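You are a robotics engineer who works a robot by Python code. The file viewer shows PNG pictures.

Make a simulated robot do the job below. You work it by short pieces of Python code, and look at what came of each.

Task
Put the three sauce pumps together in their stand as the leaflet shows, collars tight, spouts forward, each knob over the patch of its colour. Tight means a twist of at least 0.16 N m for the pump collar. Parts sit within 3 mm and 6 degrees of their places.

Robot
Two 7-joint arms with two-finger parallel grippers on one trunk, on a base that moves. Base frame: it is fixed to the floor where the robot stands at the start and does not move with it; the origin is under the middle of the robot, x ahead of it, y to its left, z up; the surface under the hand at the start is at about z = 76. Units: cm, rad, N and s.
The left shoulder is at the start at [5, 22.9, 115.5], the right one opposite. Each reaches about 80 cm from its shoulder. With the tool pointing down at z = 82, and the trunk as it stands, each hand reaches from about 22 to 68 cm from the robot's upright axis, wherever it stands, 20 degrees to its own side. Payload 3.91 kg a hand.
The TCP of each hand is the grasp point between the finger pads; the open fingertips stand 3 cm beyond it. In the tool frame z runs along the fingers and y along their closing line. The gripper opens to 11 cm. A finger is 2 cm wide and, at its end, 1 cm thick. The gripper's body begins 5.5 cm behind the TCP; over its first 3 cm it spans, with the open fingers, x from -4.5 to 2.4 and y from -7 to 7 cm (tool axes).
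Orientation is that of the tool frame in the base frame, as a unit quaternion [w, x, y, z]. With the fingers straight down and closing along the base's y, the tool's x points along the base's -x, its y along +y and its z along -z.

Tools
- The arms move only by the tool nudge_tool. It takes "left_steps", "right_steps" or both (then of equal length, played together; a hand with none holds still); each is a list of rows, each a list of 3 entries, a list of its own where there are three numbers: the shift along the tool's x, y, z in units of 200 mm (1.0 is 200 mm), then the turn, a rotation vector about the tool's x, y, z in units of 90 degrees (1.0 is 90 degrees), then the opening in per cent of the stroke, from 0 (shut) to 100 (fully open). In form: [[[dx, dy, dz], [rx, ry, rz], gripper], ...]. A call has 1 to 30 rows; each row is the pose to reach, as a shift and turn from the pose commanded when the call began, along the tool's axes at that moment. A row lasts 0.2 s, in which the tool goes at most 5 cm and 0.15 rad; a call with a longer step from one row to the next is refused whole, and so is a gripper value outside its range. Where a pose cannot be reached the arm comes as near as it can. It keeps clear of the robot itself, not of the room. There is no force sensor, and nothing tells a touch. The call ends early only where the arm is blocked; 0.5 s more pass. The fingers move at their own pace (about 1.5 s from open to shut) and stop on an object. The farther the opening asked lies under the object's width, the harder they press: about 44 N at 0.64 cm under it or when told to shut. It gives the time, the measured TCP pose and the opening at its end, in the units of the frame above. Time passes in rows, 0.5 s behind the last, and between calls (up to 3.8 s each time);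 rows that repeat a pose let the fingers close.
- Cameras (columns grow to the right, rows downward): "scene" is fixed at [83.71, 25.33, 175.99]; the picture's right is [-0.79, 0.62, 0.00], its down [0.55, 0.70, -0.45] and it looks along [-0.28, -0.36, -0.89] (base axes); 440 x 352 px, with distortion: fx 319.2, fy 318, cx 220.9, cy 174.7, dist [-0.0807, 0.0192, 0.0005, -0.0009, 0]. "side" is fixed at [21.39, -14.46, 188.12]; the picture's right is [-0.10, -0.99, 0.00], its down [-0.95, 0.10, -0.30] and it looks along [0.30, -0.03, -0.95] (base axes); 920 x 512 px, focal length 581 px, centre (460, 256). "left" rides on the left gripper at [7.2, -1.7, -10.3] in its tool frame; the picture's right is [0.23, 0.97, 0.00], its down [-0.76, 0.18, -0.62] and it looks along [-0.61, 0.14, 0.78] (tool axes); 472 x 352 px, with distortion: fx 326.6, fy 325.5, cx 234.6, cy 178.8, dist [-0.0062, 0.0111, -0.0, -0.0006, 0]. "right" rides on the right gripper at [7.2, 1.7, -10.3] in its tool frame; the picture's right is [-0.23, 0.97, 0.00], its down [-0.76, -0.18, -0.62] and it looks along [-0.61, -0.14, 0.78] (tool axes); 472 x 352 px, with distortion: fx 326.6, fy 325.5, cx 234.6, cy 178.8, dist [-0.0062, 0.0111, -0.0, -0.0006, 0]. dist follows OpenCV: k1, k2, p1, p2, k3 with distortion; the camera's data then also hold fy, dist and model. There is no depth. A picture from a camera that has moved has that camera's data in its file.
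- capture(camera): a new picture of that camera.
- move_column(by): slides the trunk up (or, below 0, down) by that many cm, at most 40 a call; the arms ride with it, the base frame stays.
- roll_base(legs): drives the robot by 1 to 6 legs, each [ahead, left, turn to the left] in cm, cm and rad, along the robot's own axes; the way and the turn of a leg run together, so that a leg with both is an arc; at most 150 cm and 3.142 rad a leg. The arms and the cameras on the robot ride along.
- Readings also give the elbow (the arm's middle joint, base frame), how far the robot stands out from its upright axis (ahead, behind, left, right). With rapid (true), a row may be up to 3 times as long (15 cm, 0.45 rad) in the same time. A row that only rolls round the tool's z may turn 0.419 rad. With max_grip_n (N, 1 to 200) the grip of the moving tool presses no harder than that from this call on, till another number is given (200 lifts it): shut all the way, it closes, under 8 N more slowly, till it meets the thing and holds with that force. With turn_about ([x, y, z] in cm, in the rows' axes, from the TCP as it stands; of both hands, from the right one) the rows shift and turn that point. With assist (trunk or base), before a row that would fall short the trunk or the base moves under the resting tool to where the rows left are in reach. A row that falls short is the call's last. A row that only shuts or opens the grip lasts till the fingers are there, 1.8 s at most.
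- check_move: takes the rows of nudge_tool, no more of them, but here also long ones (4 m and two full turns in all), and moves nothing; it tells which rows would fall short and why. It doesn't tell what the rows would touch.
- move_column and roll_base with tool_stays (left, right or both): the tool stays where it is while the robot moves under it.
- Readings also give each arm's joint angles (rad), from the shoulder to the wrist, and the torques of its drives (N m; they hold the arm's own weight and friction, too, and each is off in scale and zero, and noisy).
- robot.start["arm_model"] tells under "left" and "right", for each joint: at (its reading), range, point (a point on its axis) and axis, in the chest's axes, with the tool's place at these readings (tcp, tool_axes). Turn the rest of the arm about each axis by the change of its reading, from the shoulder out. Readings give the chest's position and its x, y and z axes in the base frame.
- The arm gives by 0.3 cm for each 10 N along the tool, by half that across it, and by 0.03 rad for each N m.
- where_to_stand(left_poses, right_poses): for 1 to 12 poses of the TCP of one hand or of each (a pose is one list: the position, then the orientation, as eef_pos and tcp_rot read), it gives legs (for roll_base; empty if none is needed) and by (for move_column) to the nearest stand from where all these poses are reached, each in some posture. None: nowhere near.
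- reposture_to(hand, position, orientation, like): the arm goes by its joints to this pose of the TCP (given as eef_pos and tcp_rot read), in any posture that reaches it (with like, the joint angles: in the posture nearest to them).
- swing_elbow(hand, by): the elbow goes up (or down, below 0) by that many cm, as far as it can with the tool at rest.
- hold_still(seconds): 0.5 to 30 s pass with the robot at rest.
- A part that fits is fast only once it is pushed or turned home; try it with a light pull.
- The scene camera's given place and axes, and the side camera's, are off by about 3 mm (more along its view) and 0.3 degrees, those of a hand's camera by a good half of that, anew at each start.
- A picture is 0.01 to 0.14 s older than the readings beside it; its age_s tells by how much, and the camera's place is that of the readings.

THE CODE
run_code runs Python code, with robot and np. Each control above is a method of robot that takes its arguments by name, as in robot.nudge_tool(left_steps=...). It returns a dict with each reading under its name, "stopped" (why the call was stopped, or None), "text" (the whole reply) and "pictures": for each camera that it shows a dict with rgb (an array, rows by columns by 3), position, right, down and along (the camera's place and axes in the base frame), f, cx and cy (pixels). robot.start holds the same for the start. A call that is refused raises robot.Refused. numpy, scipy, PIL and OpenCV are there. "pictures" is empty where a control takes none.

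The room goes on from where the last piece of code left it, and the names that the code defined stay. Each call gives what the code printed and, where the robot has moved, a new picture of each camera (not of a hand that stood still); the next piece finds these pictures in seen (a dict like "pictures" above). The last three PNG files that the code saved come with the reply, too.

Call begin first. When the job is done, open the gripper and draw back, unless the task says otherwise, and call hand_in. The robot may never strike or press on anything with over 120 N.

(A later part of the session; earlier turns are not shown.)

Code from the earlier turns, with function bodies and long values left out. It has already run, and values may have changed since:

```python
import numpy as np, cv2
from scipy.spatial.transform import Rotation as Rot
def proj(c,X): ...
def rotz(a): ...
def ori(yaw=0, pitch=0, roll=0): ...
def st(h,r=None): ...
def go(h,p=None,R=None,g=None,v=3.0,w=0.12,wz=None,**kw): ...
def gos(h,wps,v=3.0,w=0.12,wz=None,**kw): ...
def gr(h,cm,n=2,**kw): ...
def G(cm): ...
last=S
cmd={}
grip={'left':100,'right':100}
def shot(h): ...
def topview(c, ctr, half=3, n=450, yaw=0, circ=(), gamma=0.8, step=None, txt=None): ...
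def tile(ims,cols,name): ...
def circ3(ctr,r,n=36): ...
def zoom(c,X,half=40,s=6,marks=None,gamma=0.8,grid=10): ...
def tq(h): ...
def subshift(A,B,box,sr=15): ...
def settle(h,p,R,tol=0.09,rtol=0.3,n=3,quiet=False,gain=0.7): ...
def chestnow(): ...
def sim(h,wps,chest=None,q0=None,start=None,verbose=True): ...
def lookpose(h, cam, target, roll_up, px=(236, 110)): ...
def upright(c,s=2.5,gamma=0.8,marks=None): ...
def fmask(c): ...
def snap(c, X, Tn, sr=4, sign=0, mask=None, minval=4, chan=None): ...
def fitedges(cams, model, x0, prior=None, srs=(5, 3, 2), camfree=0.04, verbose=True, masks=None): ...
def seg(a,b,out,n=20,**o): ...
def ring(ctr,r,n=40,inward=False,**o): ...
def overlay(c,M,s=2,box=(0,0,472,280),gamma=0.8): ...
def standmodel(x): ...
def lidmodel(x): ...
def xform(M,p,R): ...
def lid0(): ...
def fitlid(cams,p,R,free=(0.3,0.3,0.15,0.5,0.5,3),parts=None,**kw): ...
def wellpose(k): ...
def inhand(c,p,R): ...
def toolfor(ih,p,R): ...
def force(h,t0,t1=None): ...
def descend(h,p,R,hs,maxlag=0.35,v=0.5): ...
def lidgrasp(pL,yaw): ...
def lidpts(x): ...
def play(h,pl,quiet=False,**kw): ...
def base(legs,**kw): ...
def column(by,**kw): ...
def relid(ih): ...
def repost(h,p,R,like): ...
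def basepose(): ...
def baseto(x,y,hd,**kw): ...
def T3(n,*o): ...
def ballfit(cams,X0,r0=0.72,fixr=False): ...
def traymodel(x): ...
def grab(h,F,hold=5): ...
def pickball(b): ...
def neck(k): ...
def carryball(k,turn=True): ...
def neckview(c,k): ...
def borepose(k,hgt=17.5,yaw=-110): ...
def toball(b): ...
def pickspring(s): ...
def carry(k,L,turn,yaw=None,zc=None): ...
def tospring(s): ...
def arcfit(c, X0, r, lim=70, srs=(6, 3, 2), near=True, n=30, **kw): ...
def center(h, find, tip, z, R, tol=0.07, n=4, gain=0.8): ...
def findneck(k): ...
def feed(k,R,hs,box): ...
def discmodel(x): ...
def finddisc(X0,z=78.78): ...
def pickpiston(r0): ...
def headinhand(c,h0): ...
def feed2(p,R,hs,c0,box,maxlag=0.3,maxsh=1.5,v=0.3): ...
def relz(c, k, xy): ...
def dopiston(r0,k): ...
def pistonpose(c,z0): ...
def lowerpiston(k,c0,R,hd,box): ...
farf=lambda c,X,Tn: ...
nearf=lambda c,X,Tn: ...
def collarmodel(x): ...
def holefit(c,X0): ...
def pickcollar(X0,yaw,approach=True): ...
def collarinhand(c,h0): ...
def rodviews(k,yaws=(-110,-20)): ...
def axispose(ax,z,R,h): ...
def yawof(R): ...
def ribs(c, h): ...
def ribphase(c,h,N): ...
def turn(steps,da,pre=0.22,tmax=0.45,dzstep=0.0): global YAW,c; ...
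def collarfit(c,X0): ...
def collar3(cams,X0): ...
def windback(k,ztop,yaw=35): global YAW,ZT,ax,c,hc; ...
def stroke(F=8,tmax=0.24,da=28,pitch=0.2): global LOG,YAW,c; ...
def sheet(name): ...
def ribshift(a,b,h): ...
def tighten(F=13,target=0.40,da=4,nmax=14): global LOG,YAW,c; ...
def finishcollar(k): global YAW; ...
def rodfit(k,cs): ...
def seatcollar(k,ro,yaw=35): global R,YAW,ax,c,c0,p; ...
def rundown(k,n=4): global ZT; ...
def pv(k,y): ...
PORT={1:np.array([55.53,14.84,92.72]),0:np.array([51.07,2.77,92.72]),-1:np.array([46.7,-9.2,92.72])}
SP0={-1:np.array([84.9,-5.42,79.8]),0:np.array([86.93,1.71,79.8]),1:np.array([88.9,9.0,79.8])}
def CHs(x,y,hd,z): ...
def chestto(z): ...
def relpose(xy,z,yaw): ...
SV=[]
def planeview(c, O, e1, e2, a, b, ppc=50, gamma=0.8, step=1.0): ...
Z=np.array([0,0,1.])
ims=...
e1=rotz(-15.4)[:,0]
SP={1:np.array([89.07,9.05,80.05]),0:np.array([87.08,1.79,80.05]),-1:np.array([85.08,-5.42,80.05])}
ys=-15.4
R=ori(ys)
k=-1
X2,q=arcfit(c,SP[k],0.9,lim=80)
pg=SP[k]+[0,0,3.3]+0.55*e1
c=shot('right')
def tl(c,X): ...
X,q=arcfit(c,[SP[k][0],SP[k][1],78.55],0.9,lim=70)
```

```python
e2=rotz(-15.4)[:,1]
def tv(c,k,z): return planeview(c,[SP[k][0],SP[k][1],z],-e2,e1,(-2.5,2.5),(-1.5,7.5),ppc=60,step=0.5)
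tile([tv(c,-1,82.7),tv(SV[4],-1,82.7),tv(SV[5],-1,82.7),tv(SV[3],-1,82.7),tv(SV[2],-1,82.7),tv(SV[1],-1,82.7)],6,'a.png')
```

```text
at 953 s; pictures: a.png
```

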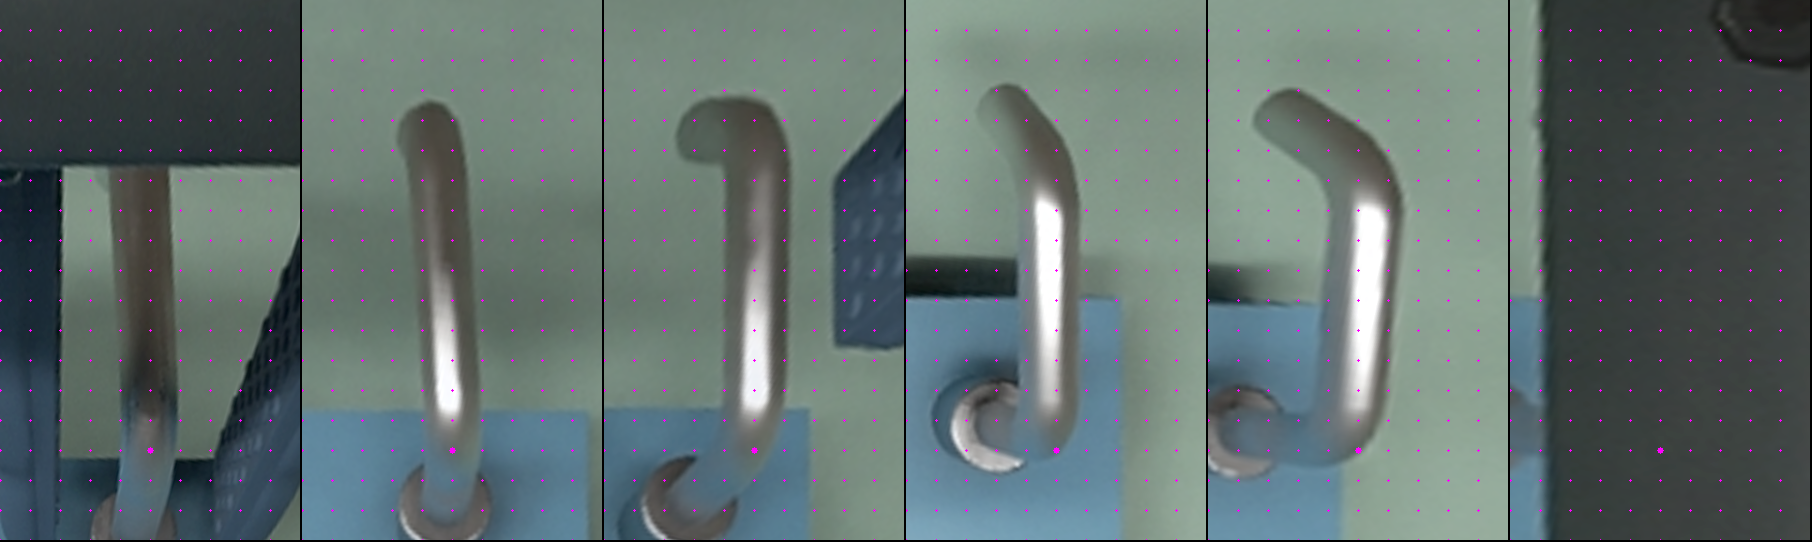

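```python
ys=-11.2; R=ori(ys); es=rotz(ys)[:,0]
pg=np.array([85.01,-5.48,83.35])+0.55*es
go('right',pg,R,v=0.5,w=0.05,quiet=True); settle('right',pg,R,n=2); cA=shot('right')
X,q=arcfit(cA,[SP[k][0],SP[k][1],78.55],0.9,lim=70); print(X,q,tl(cA,X))
grab('right',20,hold=6); cB=shot('right'); t0=tq('right')
X,q=arcfit(cB,[SP[k][0],SP[k][1],78.55],0.9,lim=60); print(X,q,tl(cB,X))
go('right',cmd['right'][0]+[0,0,0.5],None,v=0.25,quiet=True); cC=shot('right'); st('right'); print(force('right',t0))
SB=(212,80,258,135)
print(subshift(cB,cC,SB))
tile([zoom(x,x['P']+x['R']@[0.5,0,3.5],half=60,s=5,gamma=0.8) for x in (cA,cB,cC)],3,'a.png')
```

```text
settle 1 err [-0.04  0.07 -0.01] [ 0.12 -0.03  0.26]
[84.907 -5.431 78.55 ] 0.045335672727096224 [ 0.607 -0.045  4.794]
gap 0.88
[85.016 -5.427 78.55 ] 0.04876381214205522 [ 0.568 -0.027  4.893]
right t 957.9 p [85.67 -5.59 83.89] err [ 0.12 -0.    0.04] rerr [-0.   0.  -0.1] gap 0.88 q [1.196, 0.96, -1.349, 0.918, -1.686, 1.37, -2.573] 
[ 0.555 -0.261 -2.568]
[-0.013 -0.02 ]
at 958 s; pictures: scene, right, side, a.png
```

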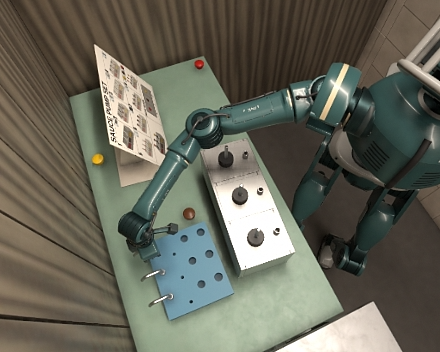

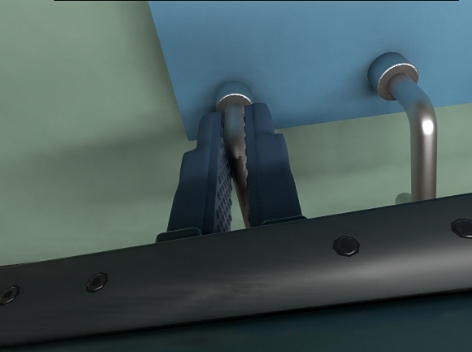

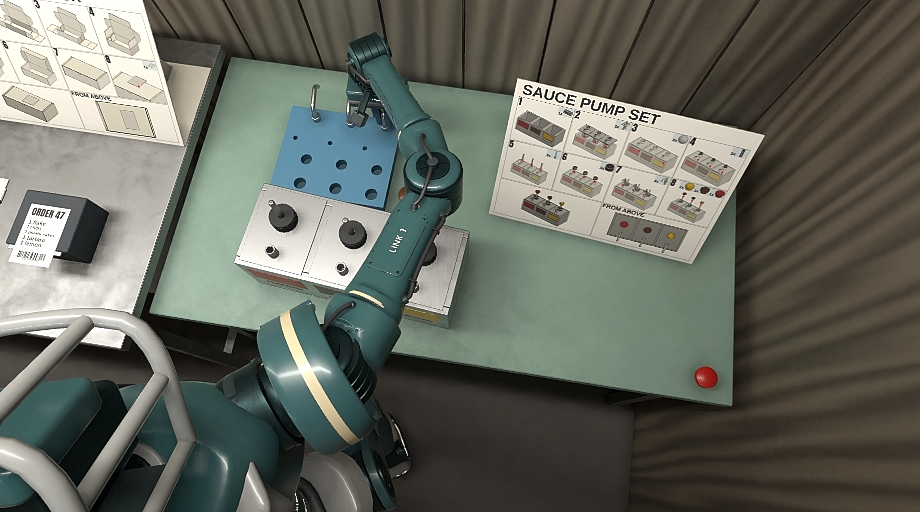

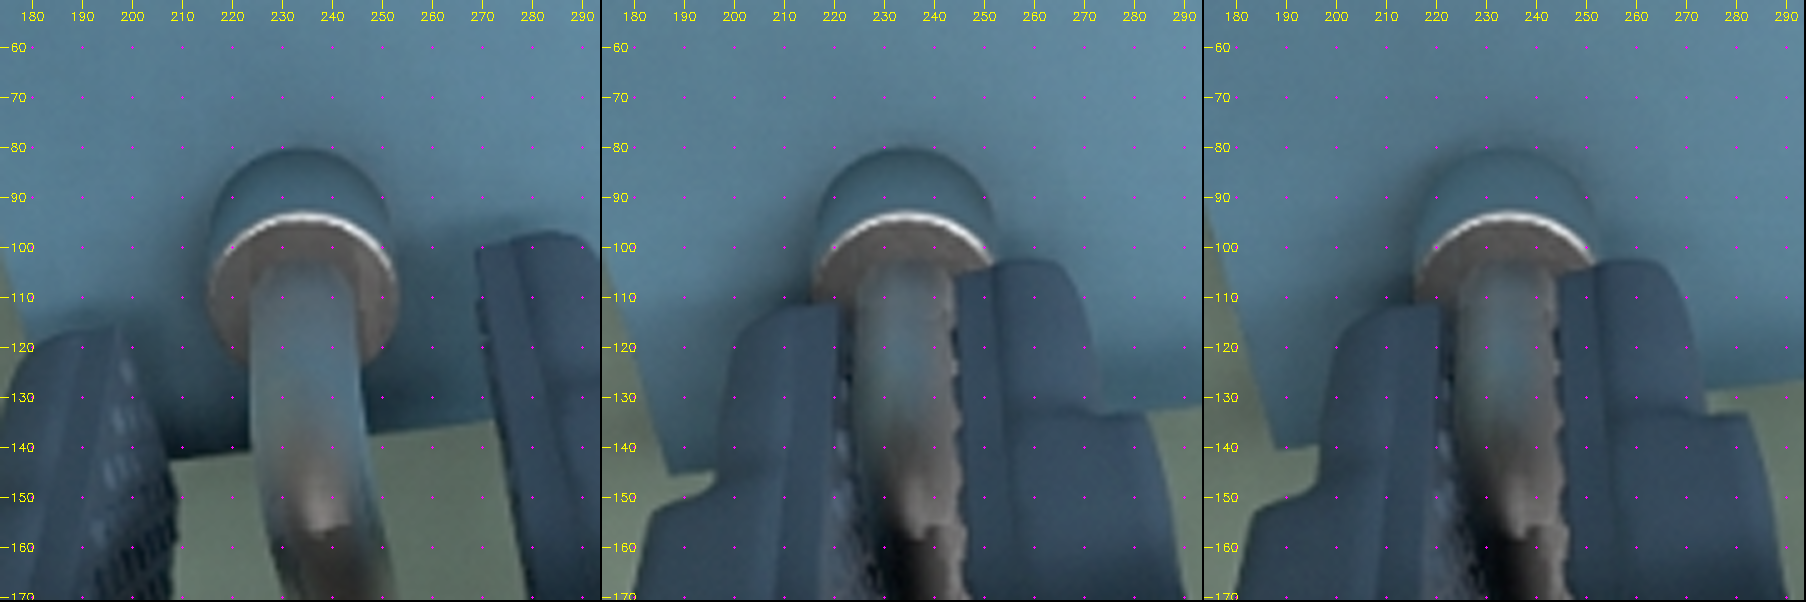

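```python
p=cmd['right'][0].copy(); cs=[]
for dz in (0.7,1.5,2.5,4.0):
    go('right',p+[0,0,dz],None,v=0.35,quiet=True); c=shot('right'); cs.append(c); print(dz,(c['P']-cmd['right'][0]).round(2),force('right',t0).round(1),subshift(cB,c,(215,90,255,135)).round(2),c['gap'])
tile([zoom(x,x['P']+x['R']@[0.5,0,4.5],half=55,s=4,gamma=0.8) for x in cs],4,'a.png')
```

```text
0.7 [0.01 0.11 0.06] [ 2.3 -0.9 -2.3] [-0.01 -0.01] 0.88
1.5 [-0.05  0.1   0.1 ] [ 0.  -0.3 -1.7] [-0.02 -0.01] 0.88
2.5 [-0.06  0.08  0.07] [ 0.1 -0.3 -1.3] [-0.01 -0.03] 0.88
4.0 [-0.01  0.    0.17] [ 0.3 -0.8 -1.2] [ 0.03 -0.04] 0.88
at 962 s; pictures: scene, right, side, a.png
```

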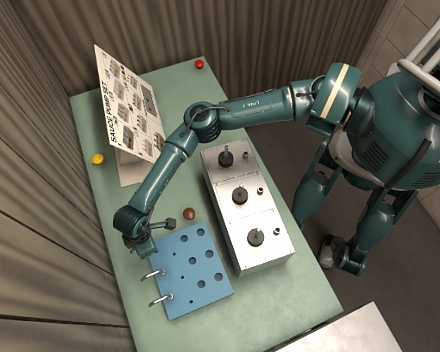

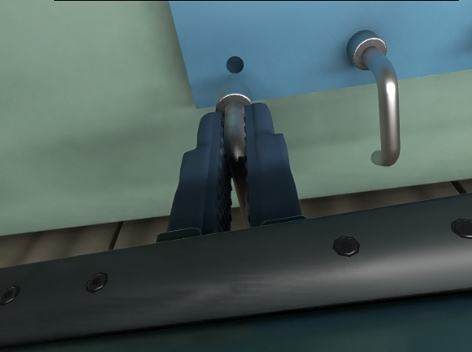

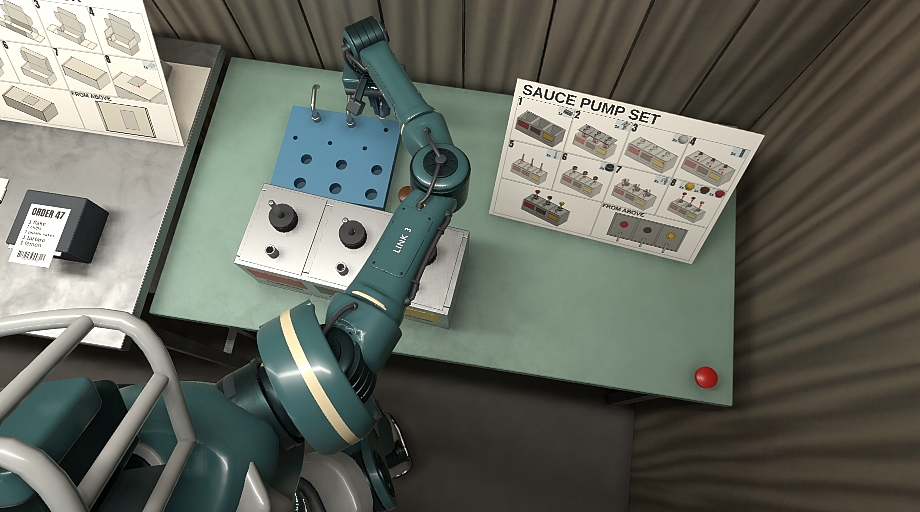

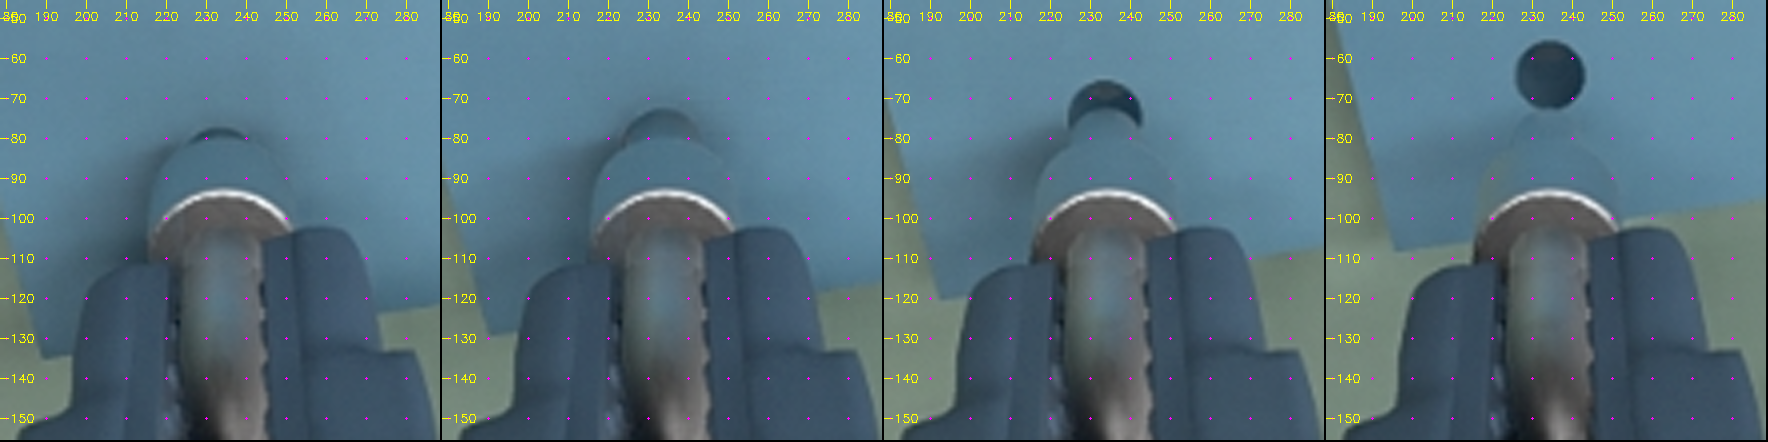

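```python
hs=np.array([0.59,-0.03,4.82]); cS=cs[-1]
def toplace(z=109.5):
    go('right',[cmd['right'][0][0],cmd['right'][0][1],96],None,v=2.5,quiet=True)
    go('right',[80,8,z-5.5],ori(-15),v=3,quiet=True); chestto(121.5)
    go('right',*relpose((56,-21),z,-40),v=3,quiet=True)
    baseto(12,8,0); st('right')
toplace()
wps=[(np.array([60,-8,109.5]),ori(-110)),(np.array([47,0,109.5]),ori(-200))]
sim('right',wps); gos('right',wps,v=3,w=0.14)
c=shot('right'); print(subshift(cB,c,(215,90,255,135)).round(2)); st('left')
cl=shot('left')
tile([zoom(c,c['P']+c['R']@[0.5,0,4.5],half=55,s=5,gamma=0.8),zoom(cl,c['P']+c['R']@[0.5,0,4.5],half=55,s=5,gamma=0.8)],2,'a.png')
```

```text
column [16.96, 18.92, 121.67] None
base [12.24, 7.97, 0.01] [12.05, 8.14, 121.64] None []
right t 970.5 p [ 67.42 -11.98 109.54] err [0. 0. 0.] rerr [0. 0. 0.] gap 0.88 q [1.557, 0.579, -1.319, 1.307, -1.646, 1.808, -1.724] 
q [ 1.51  0.65 -1.27  1.67 -1.59  1.84 -0.2 ] worst 0.0 elbow [ 43.2 -31.7 120.7] wrist [ 60.   -8.  128.5]
q [ 1.52  0.55 -1.27  2.1  -1.47  1.83  1.91] worst 0.0 elbow [ 44.8 -29.  120.7] wrist [ 47.   -0.  128.5]
right t 975.1 p [ 46.87  -0.29 109.59] err [-0.13 -0.29  0.09] rerr [-0.1 -0.1  0.2] gap 0.88 q [1.611, 0.571, -1.363, 2.107, -1.426, 1.752, 1.908] 
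[-1.13 -3.1 ]
left t 975.1 p [ 50.62  37.45 110.91] err [-0.01  0.01  0.  ] rerr [0. 0. 0.] gap 11.0 q [0.911, 1.665, -1.114, 1.983, -0.248, 0.887, -0.091]
at 975 s; pictures: scene, right, left, side, a.png
```

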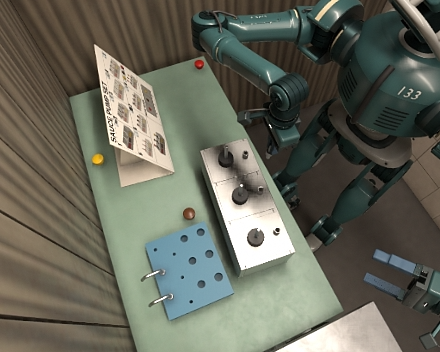

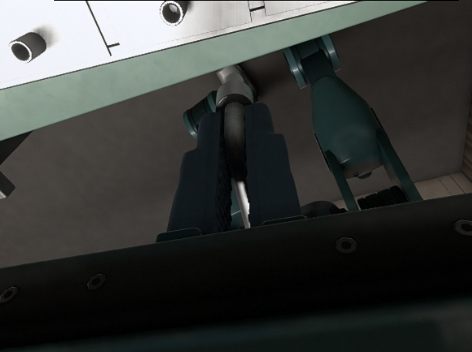

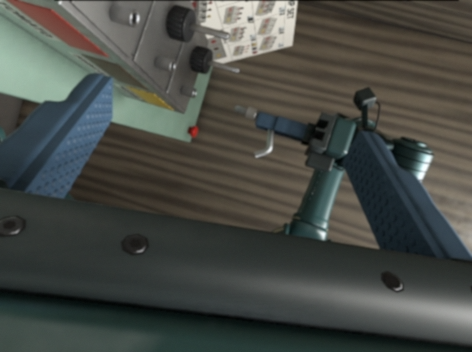

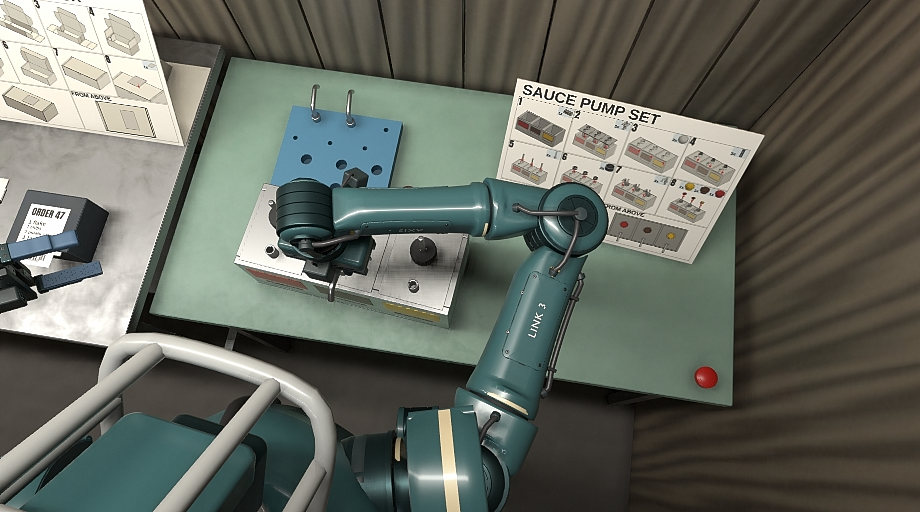

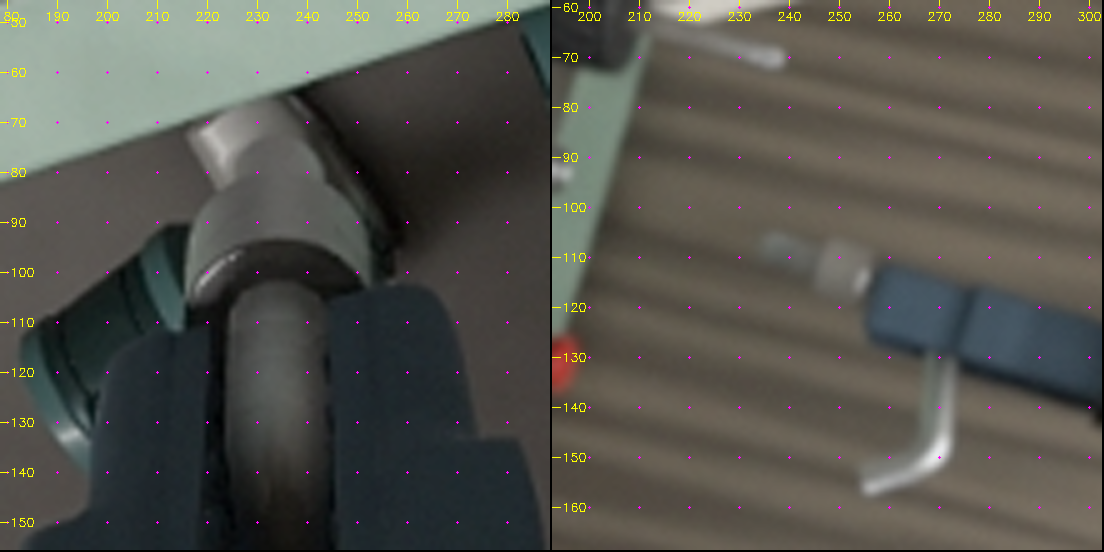

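```python
go('right',[49,19,108],ori(-200),v=3,quiet=True); c=shot('right'); cl=shot('left'); st('right')
def inhand_side(c,cl,a=(-7.5,3),b=(-8,2)): return planeview(cl,c['P'],c['R'][:,0],-c['R'][:,2],a,b,ppc=70,step=0.5,gamma=0.8)
tile([inhand_side(c,cl),zoom(c,c['P']+c['R']@[0.5,0,4.5],half=50,s=7,gamma=0.8,marks=np.vstack([(circ3([hs[0],hs[1],z],r,18)@c['R'].T+c['P']) for z,r in ((3.32,0.9),(4.82,0.9),(6.82,0.58))]))],2,'a.png')
```

```text
right t 977.0 p [ 49.05  18.88 108.03] err [ 0.05 -0.12  0.03] rerr [-0.2  0.   0.3] gap 0.88 q [1.628, -0.054, -1.45, 1.538, -1.517, 1.693, 1.95]
at 977 s; pictures: scene, right, side, a.png
```

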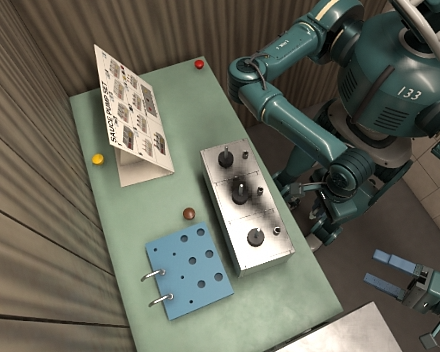

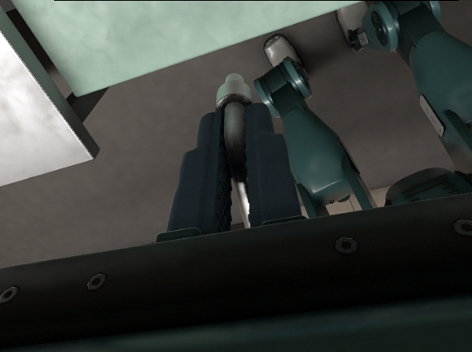

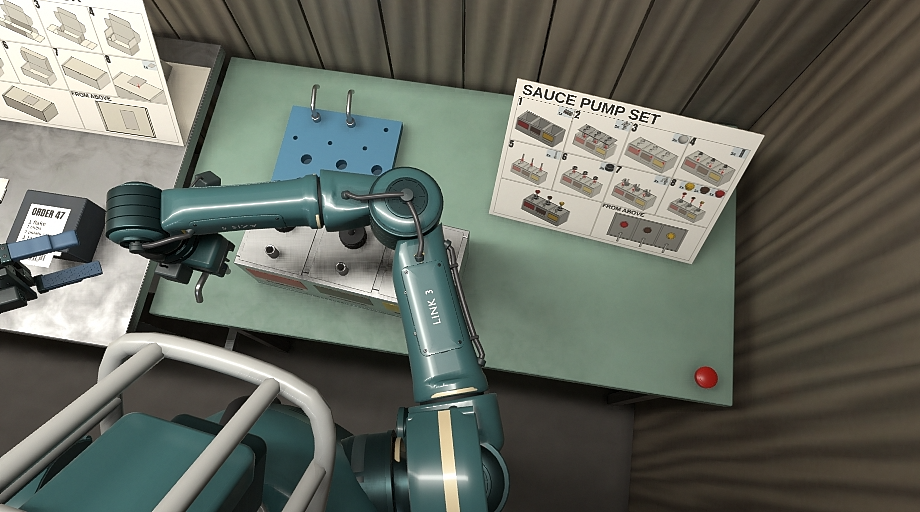

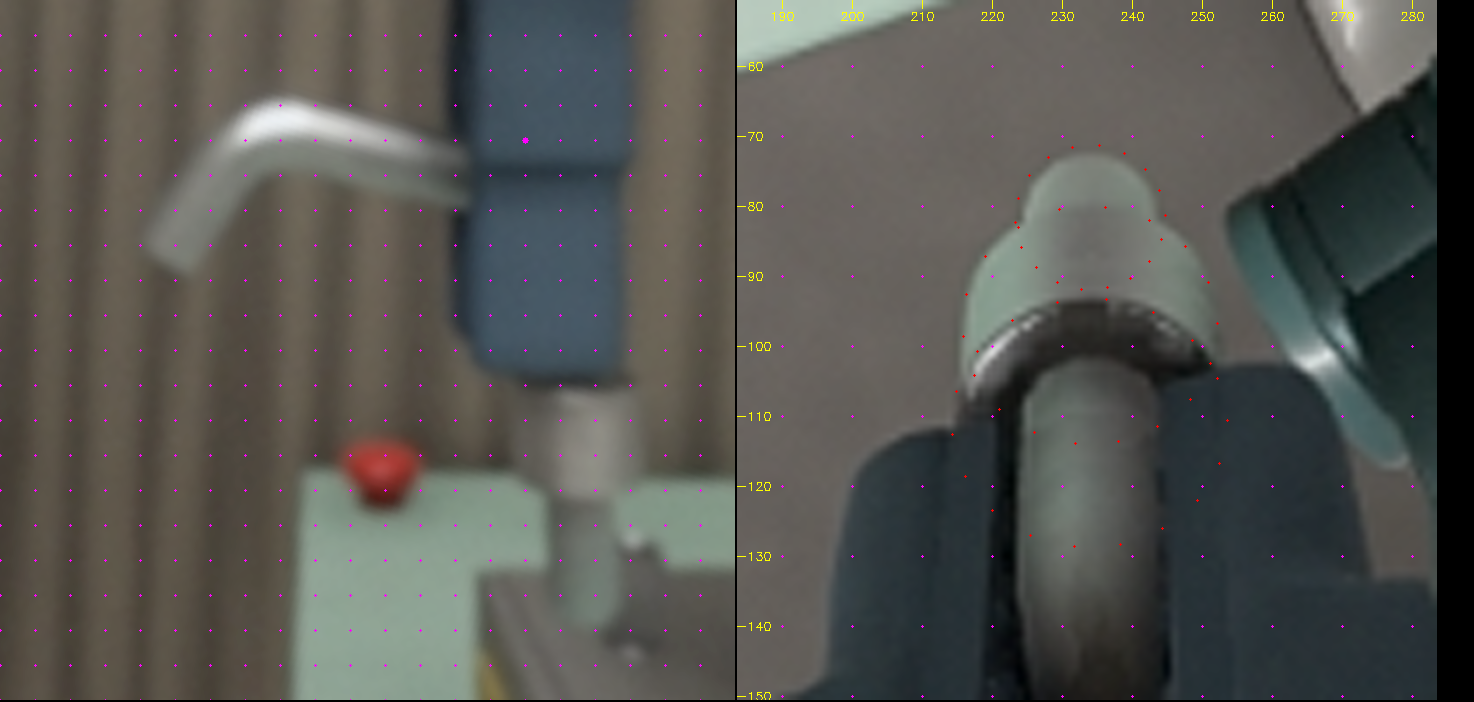

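```python
IV=[]
for p_ in ([47.0,21,106.3],[48,21,110.5]):
    go('right',p_,ori(-200),v=2,quiet=True); IV.append((shot('right'),shot('left')))
st('right')
tile([planeview(cl,c['P'],c['R'][:,0],-c['R'][:,2],(-1.5,3),(-8,-2),ppc=130,step=0.5,gamma=0.8) for c,cl in IV],2,'a.png')
```

```text
right t 978.7 p [ 48.    21.09 110.61] err [0.   0.09 0.11] rerr [-0.1 -0.1 -0.1] gap 0.88 q [1.676, -0.124, -1.415, 1.473, -1.482, 1.724, 1.972]
at 979 s; pictures: scene, right, side, a.png
```

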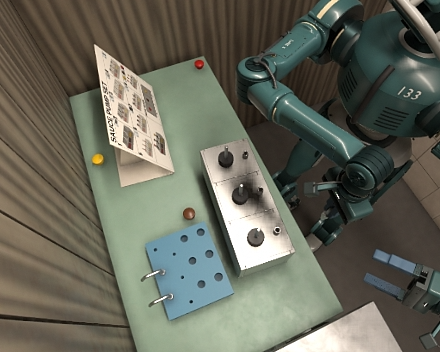

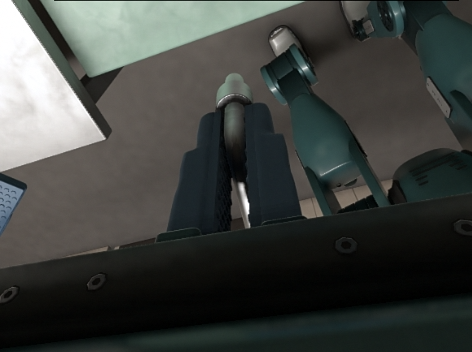

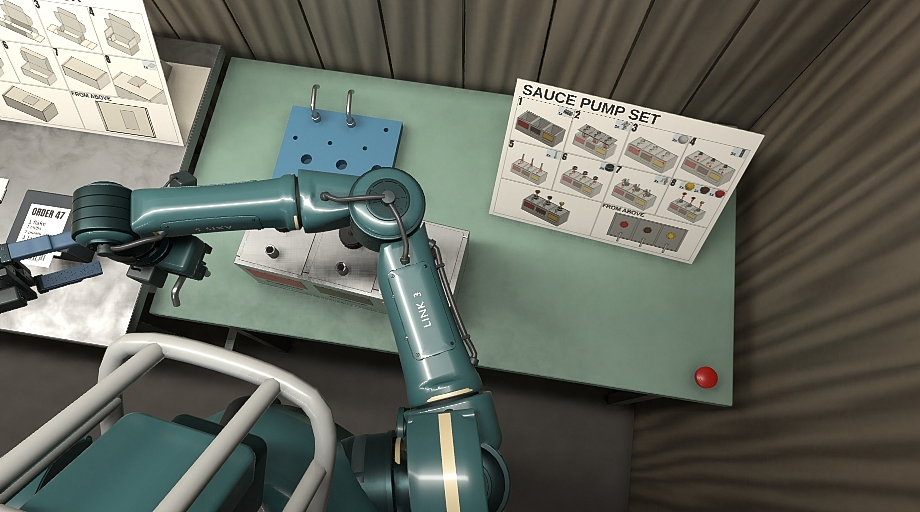

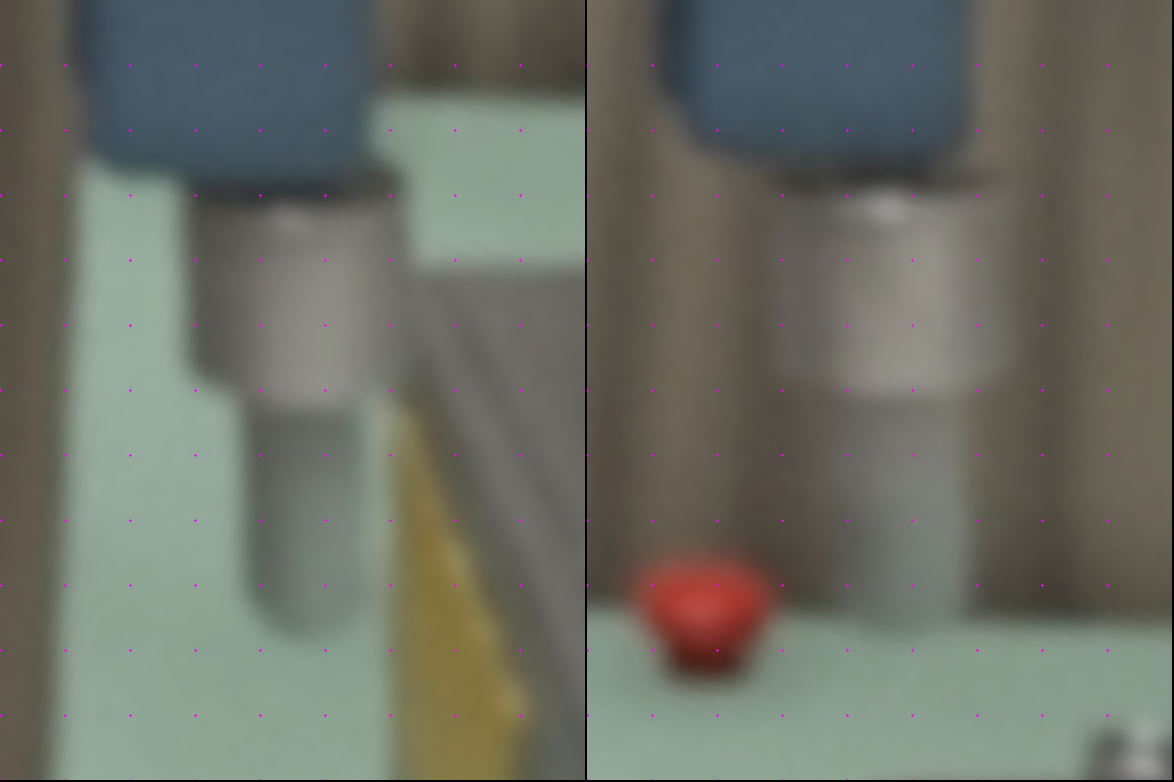

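```python
lean=2.6; tip=np.array([0.68,-0.03,6.75])
def spR(yaw,lean): return ori(yaw)@Rot.from_rotvec([0,-np.radians(lean),0]).as_matrix()
R=spR(-200,lean); k=-1
print(R@[np.sin(np.radians(lean)),0,np.cos(np.radians(lean))])
def tippose(X,R,tip): return np.array(X)-R@tip
wps=[(tippose(PORT[k]+[0,0,10],R,tip),R),(tippose(PORT[k]+[0,0,2],R,tip),R),(tippose(PORT[k]+[0,0,-2],R,tip),R)]
sim('right',wps)
go('right',[45,10,109.5],None,v=3,quiet=True); go('right',*wps[0],v=3,quiet=True); go('right',*wps[1],v=1.5,quiet=True); settle('right',*wps[1],n=2)
c=shot('right'); st('right')
def portview(c,k):
    X,q=arcfit(c,[PORT[k][0],PORT[k][1],90.19],0.88,lim=65); T=c['P']+c['R']@tip
    print('port base',X.round(2),round(q,2),'tip',T.round(2),'off',(X-T).round(2))
    return X,[zoom(c,PORT[k]+[0,0,0.5],half=40,s=6,gamma=0.6,marks=circ3(X,0.88,16),grid=0),topview(c,[T[0],T[1],92.72],half=1.5,n=480,yaw=0,circ=(0.5,0.88),step=0.5,gamma=0.6)]
X,ims=portview(c,k); tile(ims,2,'a.png')
```

```text
[-0.  0. -1.]
q [ 1.56  0.89 -1.29  2.2  -1.37  1.78  1.7 ] worst 0.0 elbow [ 38.6 -37.4 121.7] wrist [ 47.1  -9.4 128.5]
q [ 1.39  0.91 -1.41  2.23 -1.6   1.65  1.67] worst 0.0 elbow [ 37.8 -37.9 118.2] wrist [ 47.1  -9.4 120.5]
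q [ 1.32  0.91 -1.47  2.22 -1.71  1.58  1.66] worst 0.0 elbow [ 37.5 -37.9 116.5] wrist [ 47.1  -9.4 116.5]
settle 2 err [0.08 0.1  0.04] [ 0.31 -0.22  0.38]
right t 984.4 p [ 46.45  -9.06 101.57] err [0.11 0.04 0.08] rerr [ 0.3 -0.2  0.4] gap 0.88 q [1.372, 0.916, -1.408, 2.234, -1.62, 1.639, 1.658] 
port base [46.76 -9.06 90.19] 0.11 tip [46.8  -9.06 94.76] off [-0.05 -0.   -4.57]
at 984 s; pictures: scene, right, side, a.png
```

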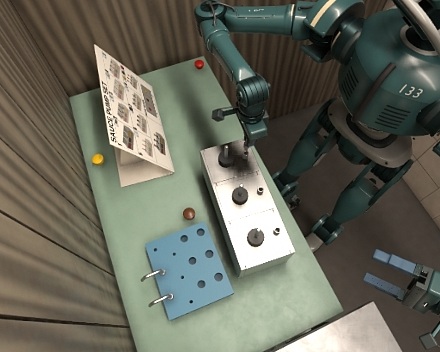

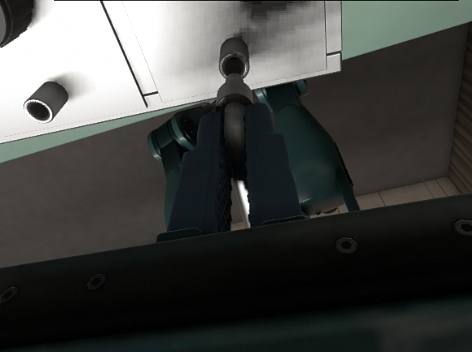

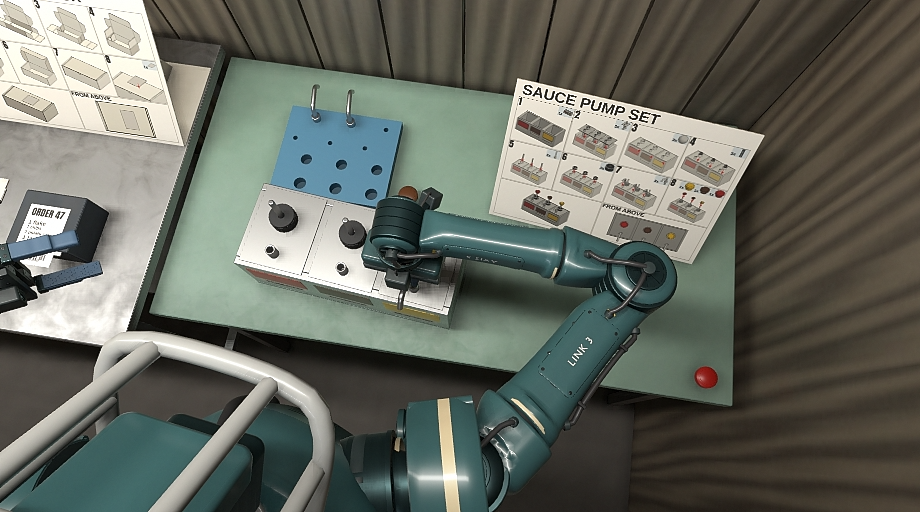

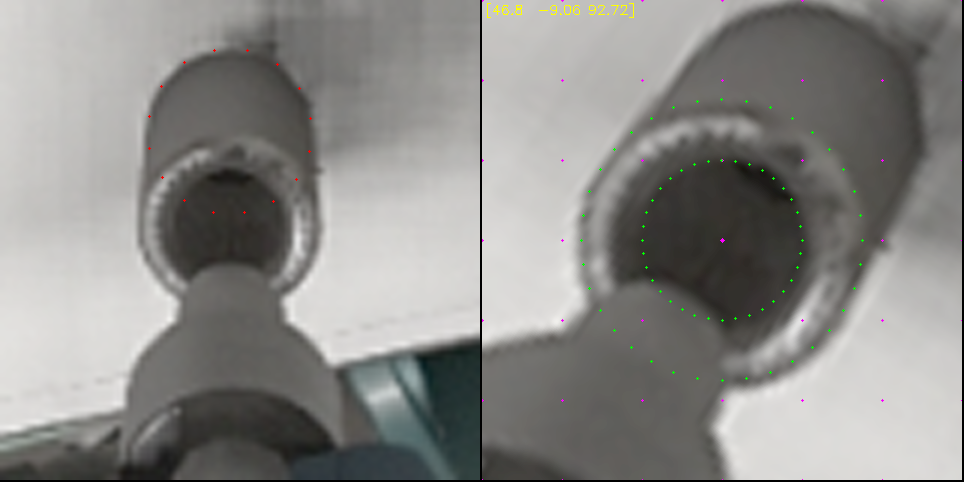

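```python
c0=c; p=cmd['right'][0]+[-0.05,0.02,0]; p[2]=tippose(PORT[k],R,tip)[2]; SBX=(218,92,252,135)
cs=feed2(p,R,[1.0,0.4,0.1,-0.2,-0.5,-0.8,-1.1,-1.4,-1.7,-1.9,-2.1],c0,SBX,maxlag=0.3,maxsh=1.5); c=cs[-1]
tile([zoom(x,x['P']+x['R']@[0.6,0,5.5],half=45,s=3.3,gamma=0.6,grid=0) for x in cs],6,'a.png')
```

```text
+1.00 z 100.48 err [ 0.09  0.13 -0.01] F [ 0.2  0.3 -0.7] shift [-0.  0.] gap 0.88
+0.40 z 100.11 err [0.03 0.03 0.22] F [-0.3  0.6 -0.9] shift [-0.   0.1] gap 0.88
+0.10 z 99.78 err [ 0.03 -0.    0.19] F [-0.2  0.2  0.7] shift [-0.1  0.1] gap 0.88
-0.20 z 99.51 err [ 0.05 -0.02  0.22] F [ 0.6 -0.7  1.4] shift [-0.1  0. ] gap 0.88
-0.50 z 99.15 err [0.11 0.05 0.16] F [ 1.1 -1.3  1.1] shift [-0.  0.] gap 0.88
-0.80 z 98.91 err [0.05 0.01 0.21] F [ 1.7 -0.1  2.9] shift [-0.  0.] gap 0.88
-1.10 z 98.58 err [ 0.09 -0.    0.19] F [ 2.3 -1.1  1.7] shift [-0.   0.1] gap 0.88
-1.40 z 98.30 err [-0.03  0.03  0.21] F [ 2.2 -1.1  2.6] shift [0.  0.1] gap 0.88
-1.70 z 97.93 err [0.01 0.04 0.13] F [1.1 0.2 0.5] shift [0.  0.1] gap 0.88
-1.90 z 97.82 err [ 0.04 -0.01  0.23] F [ 0.1 -0.3  2.8] shift [0.1 0.1] gap 0.88
-2.10 z 97.82 err [ 0.03 -0.    0.43] F [0.2 0.  8.7] shift [0.1 0.1] gap 0.88
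at 991 s; pictures: scene, right, side, a.png
```

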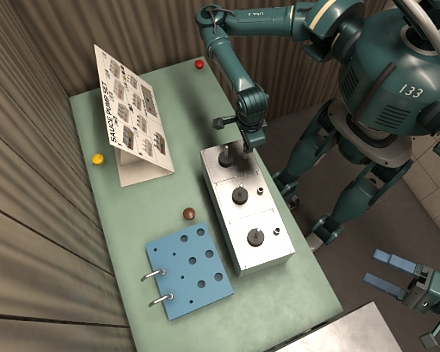

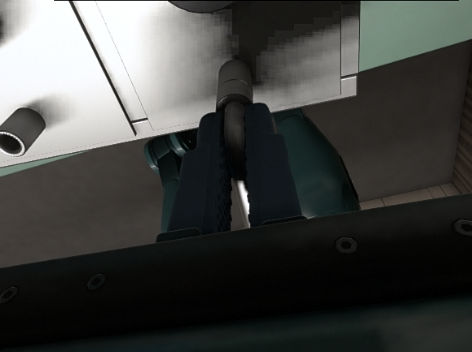

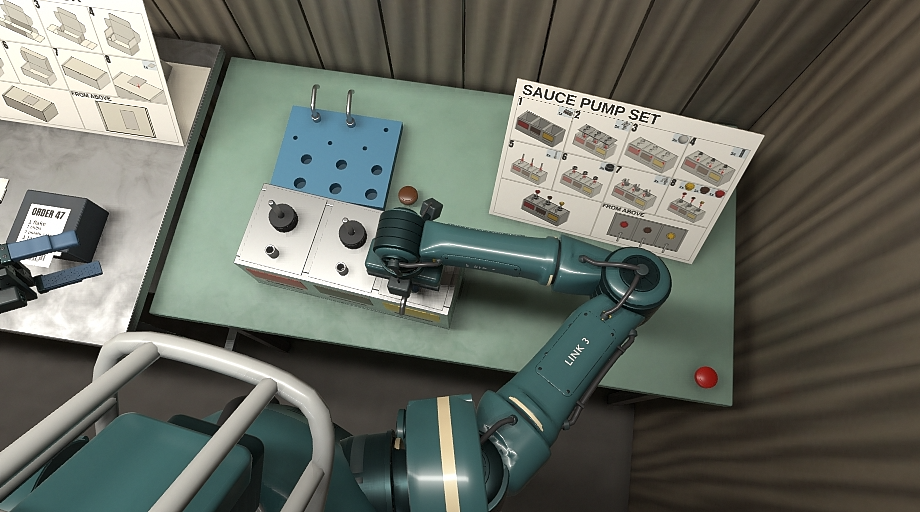

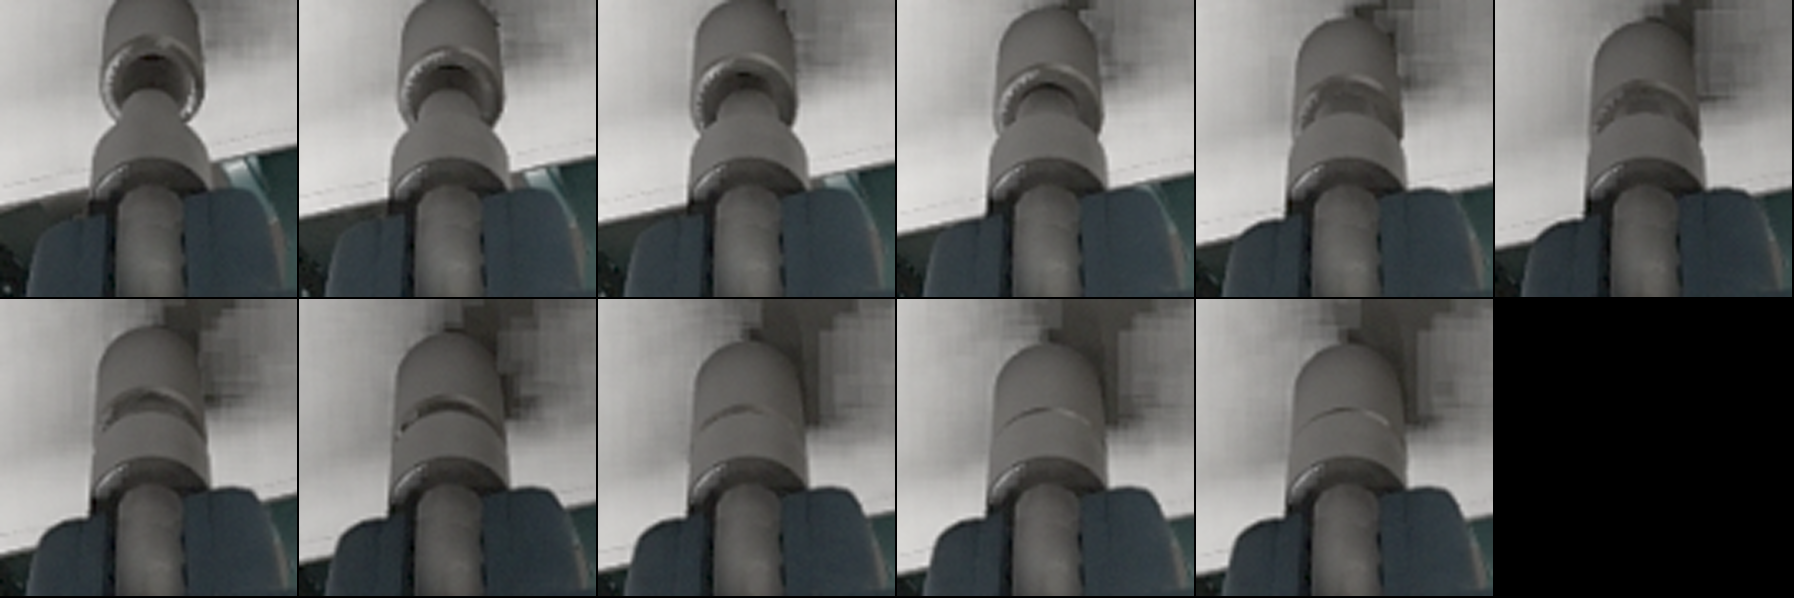

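```python
cs2=feed2(p,R,[-2.25,-2.4,-2.55,-2.7],c0,SBX,maxlag=1.0,maxsh=3); c=cs2[-1]; cl=shot('left')
tile([zoom(x,x['P']+x['R']@[0.6,0,5.5],half=45,s=4,gamma=0.6,grid=0) for x in [cs[-1]]+cs2],5,'a.png')
for x in [cs[-1]]+cs2:
    X,q=arcfit(x,[PORT[k][0],PORT[k][1],90.19],0.88,lim=55); print(tl(x,X).round(2),round(q,2))
```

```text
-2.25 z 97.85 err [-0.01  0.1   0.6 ] F [-1.6  0.3  2.8] shift [0.1 0.1] gap 0.88
-2.40 z 97.85 err [-0.02  0.1   0.75] F [-0.4 -1.5  8. ] shift [0. 0.] gap 0.88
-2.55 z 97.85 err [0.12 0.05 0.9 ] F [-1.2 -2.  13.4] shift [0.1 0. ] gap 0.88
-2.70 z 97.85 err [0.12 0.06 1.05] F [-1.7 -2.5 16.8] shift [0.1 0. ] gap 0.88
[ 0.67 -0.01  7.61] 0.15
[ 0.67 -0.01  7.64] 0.11
[ 0.66 -0.01  7.64] 0.13
[ 0.66 -0.    7.64] 0.16
[0.65 0.   7.64] 0.12
at 992 s; pictures: scene, side, a.png
```

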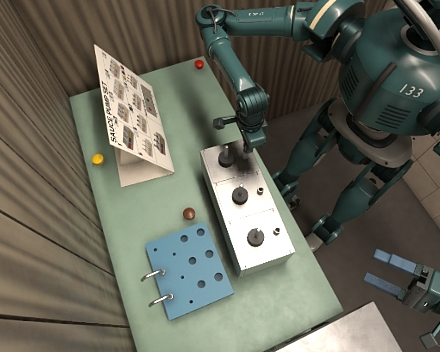

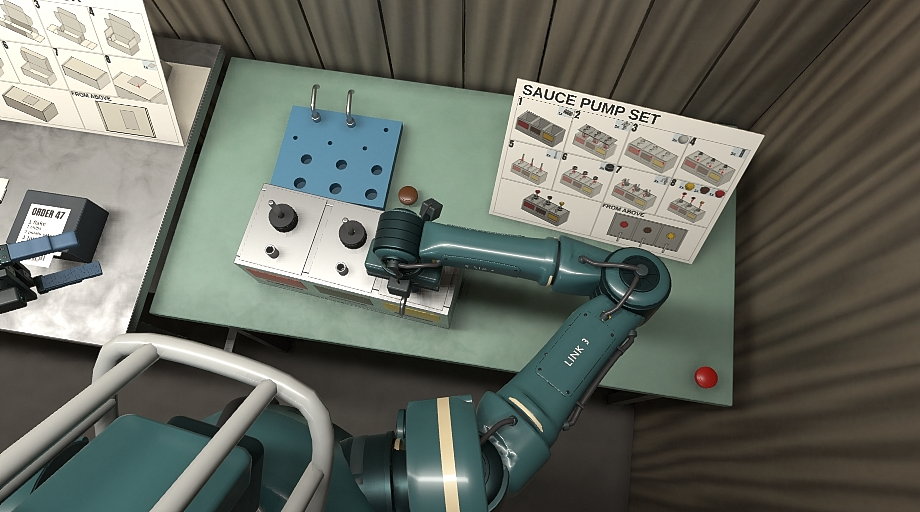

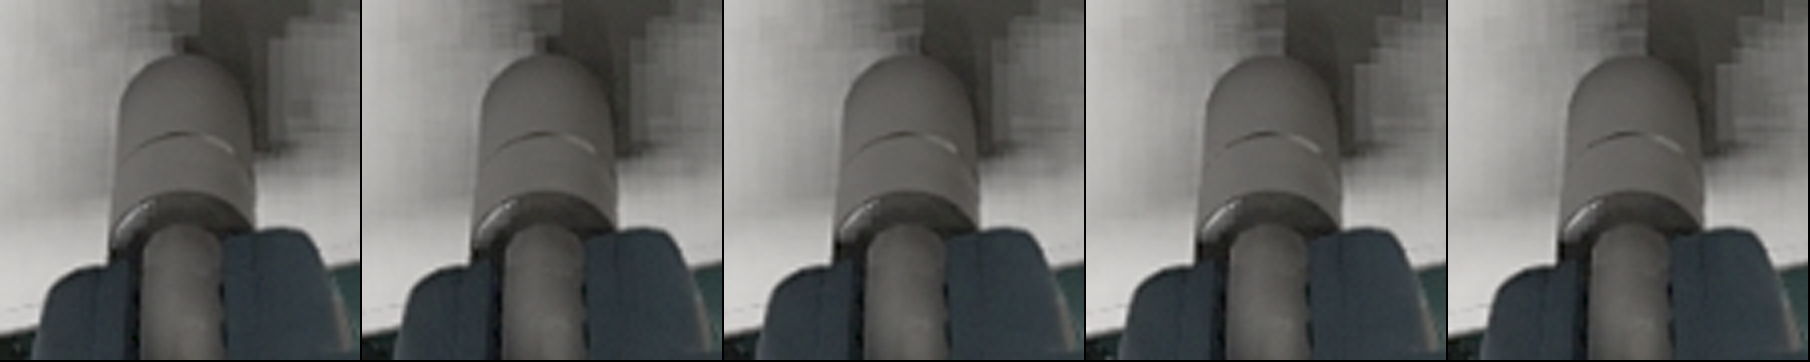

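```python
t0=tq('right'); cs3=[]
for dz in (-2.1,-1.75,-1.6,-1.45,-1.3):
    go('right',p+[0,0,dz],R,v=0.2,quiet=True); x=shot('right'); cs3.append(x)
    X,q=arcfit(x,[PORT[k][0],PORT[k][1],90.19],0.88,lim=55)
    print(dz,'z',x['P'][2].round(2),'err',(x['P']-cmd['right'][0]).round(2),'F',force('right',t0).round(1),'shift',subshift(c0,x,SBX).round(1),'port shift',subshift(cs2[-1],x,(215,52,253,76)).round(2))
tile([zoom(x,x['P']+x['R']@[0.6,0,5.5],half=45,s=4,gamma=0.6,grid=0) for x in cs3],5,'a.png')
```

```text
-2.1 z 97.83 err [0.01 0.11 0.44] F [  1.4   0.6 -20.3] shift [0.1 0.1] port shift [-0.1  -0.14]
-1.75 z 97.95 err [0.03 0.06 0.21] F [  1.8   3.2 -29.2] shift [0.1 0.1] port shift [ 0.02 -0.87]
-1.6 z 98.06 err [ 0.05 -0.02  0.16] F [  1.8   3.4 -28.1] shift [0.1 0.1] port shift [ 0.03 -1.79]
-1.45 z 98.21 err [0.07 0.03 0.16] F [  1.5   3.7 -27.4] shift [0.1 0.1] port shift [-0.13 -1.06]
-1.3 z 98.2 err [0.22 0.05 0.01] F [  1.6   3.8 -28.5] shift [0.1 0.1] port shift [-0.07 -1.81]
at 996 s; pictures: scene, right, side, a.png
```

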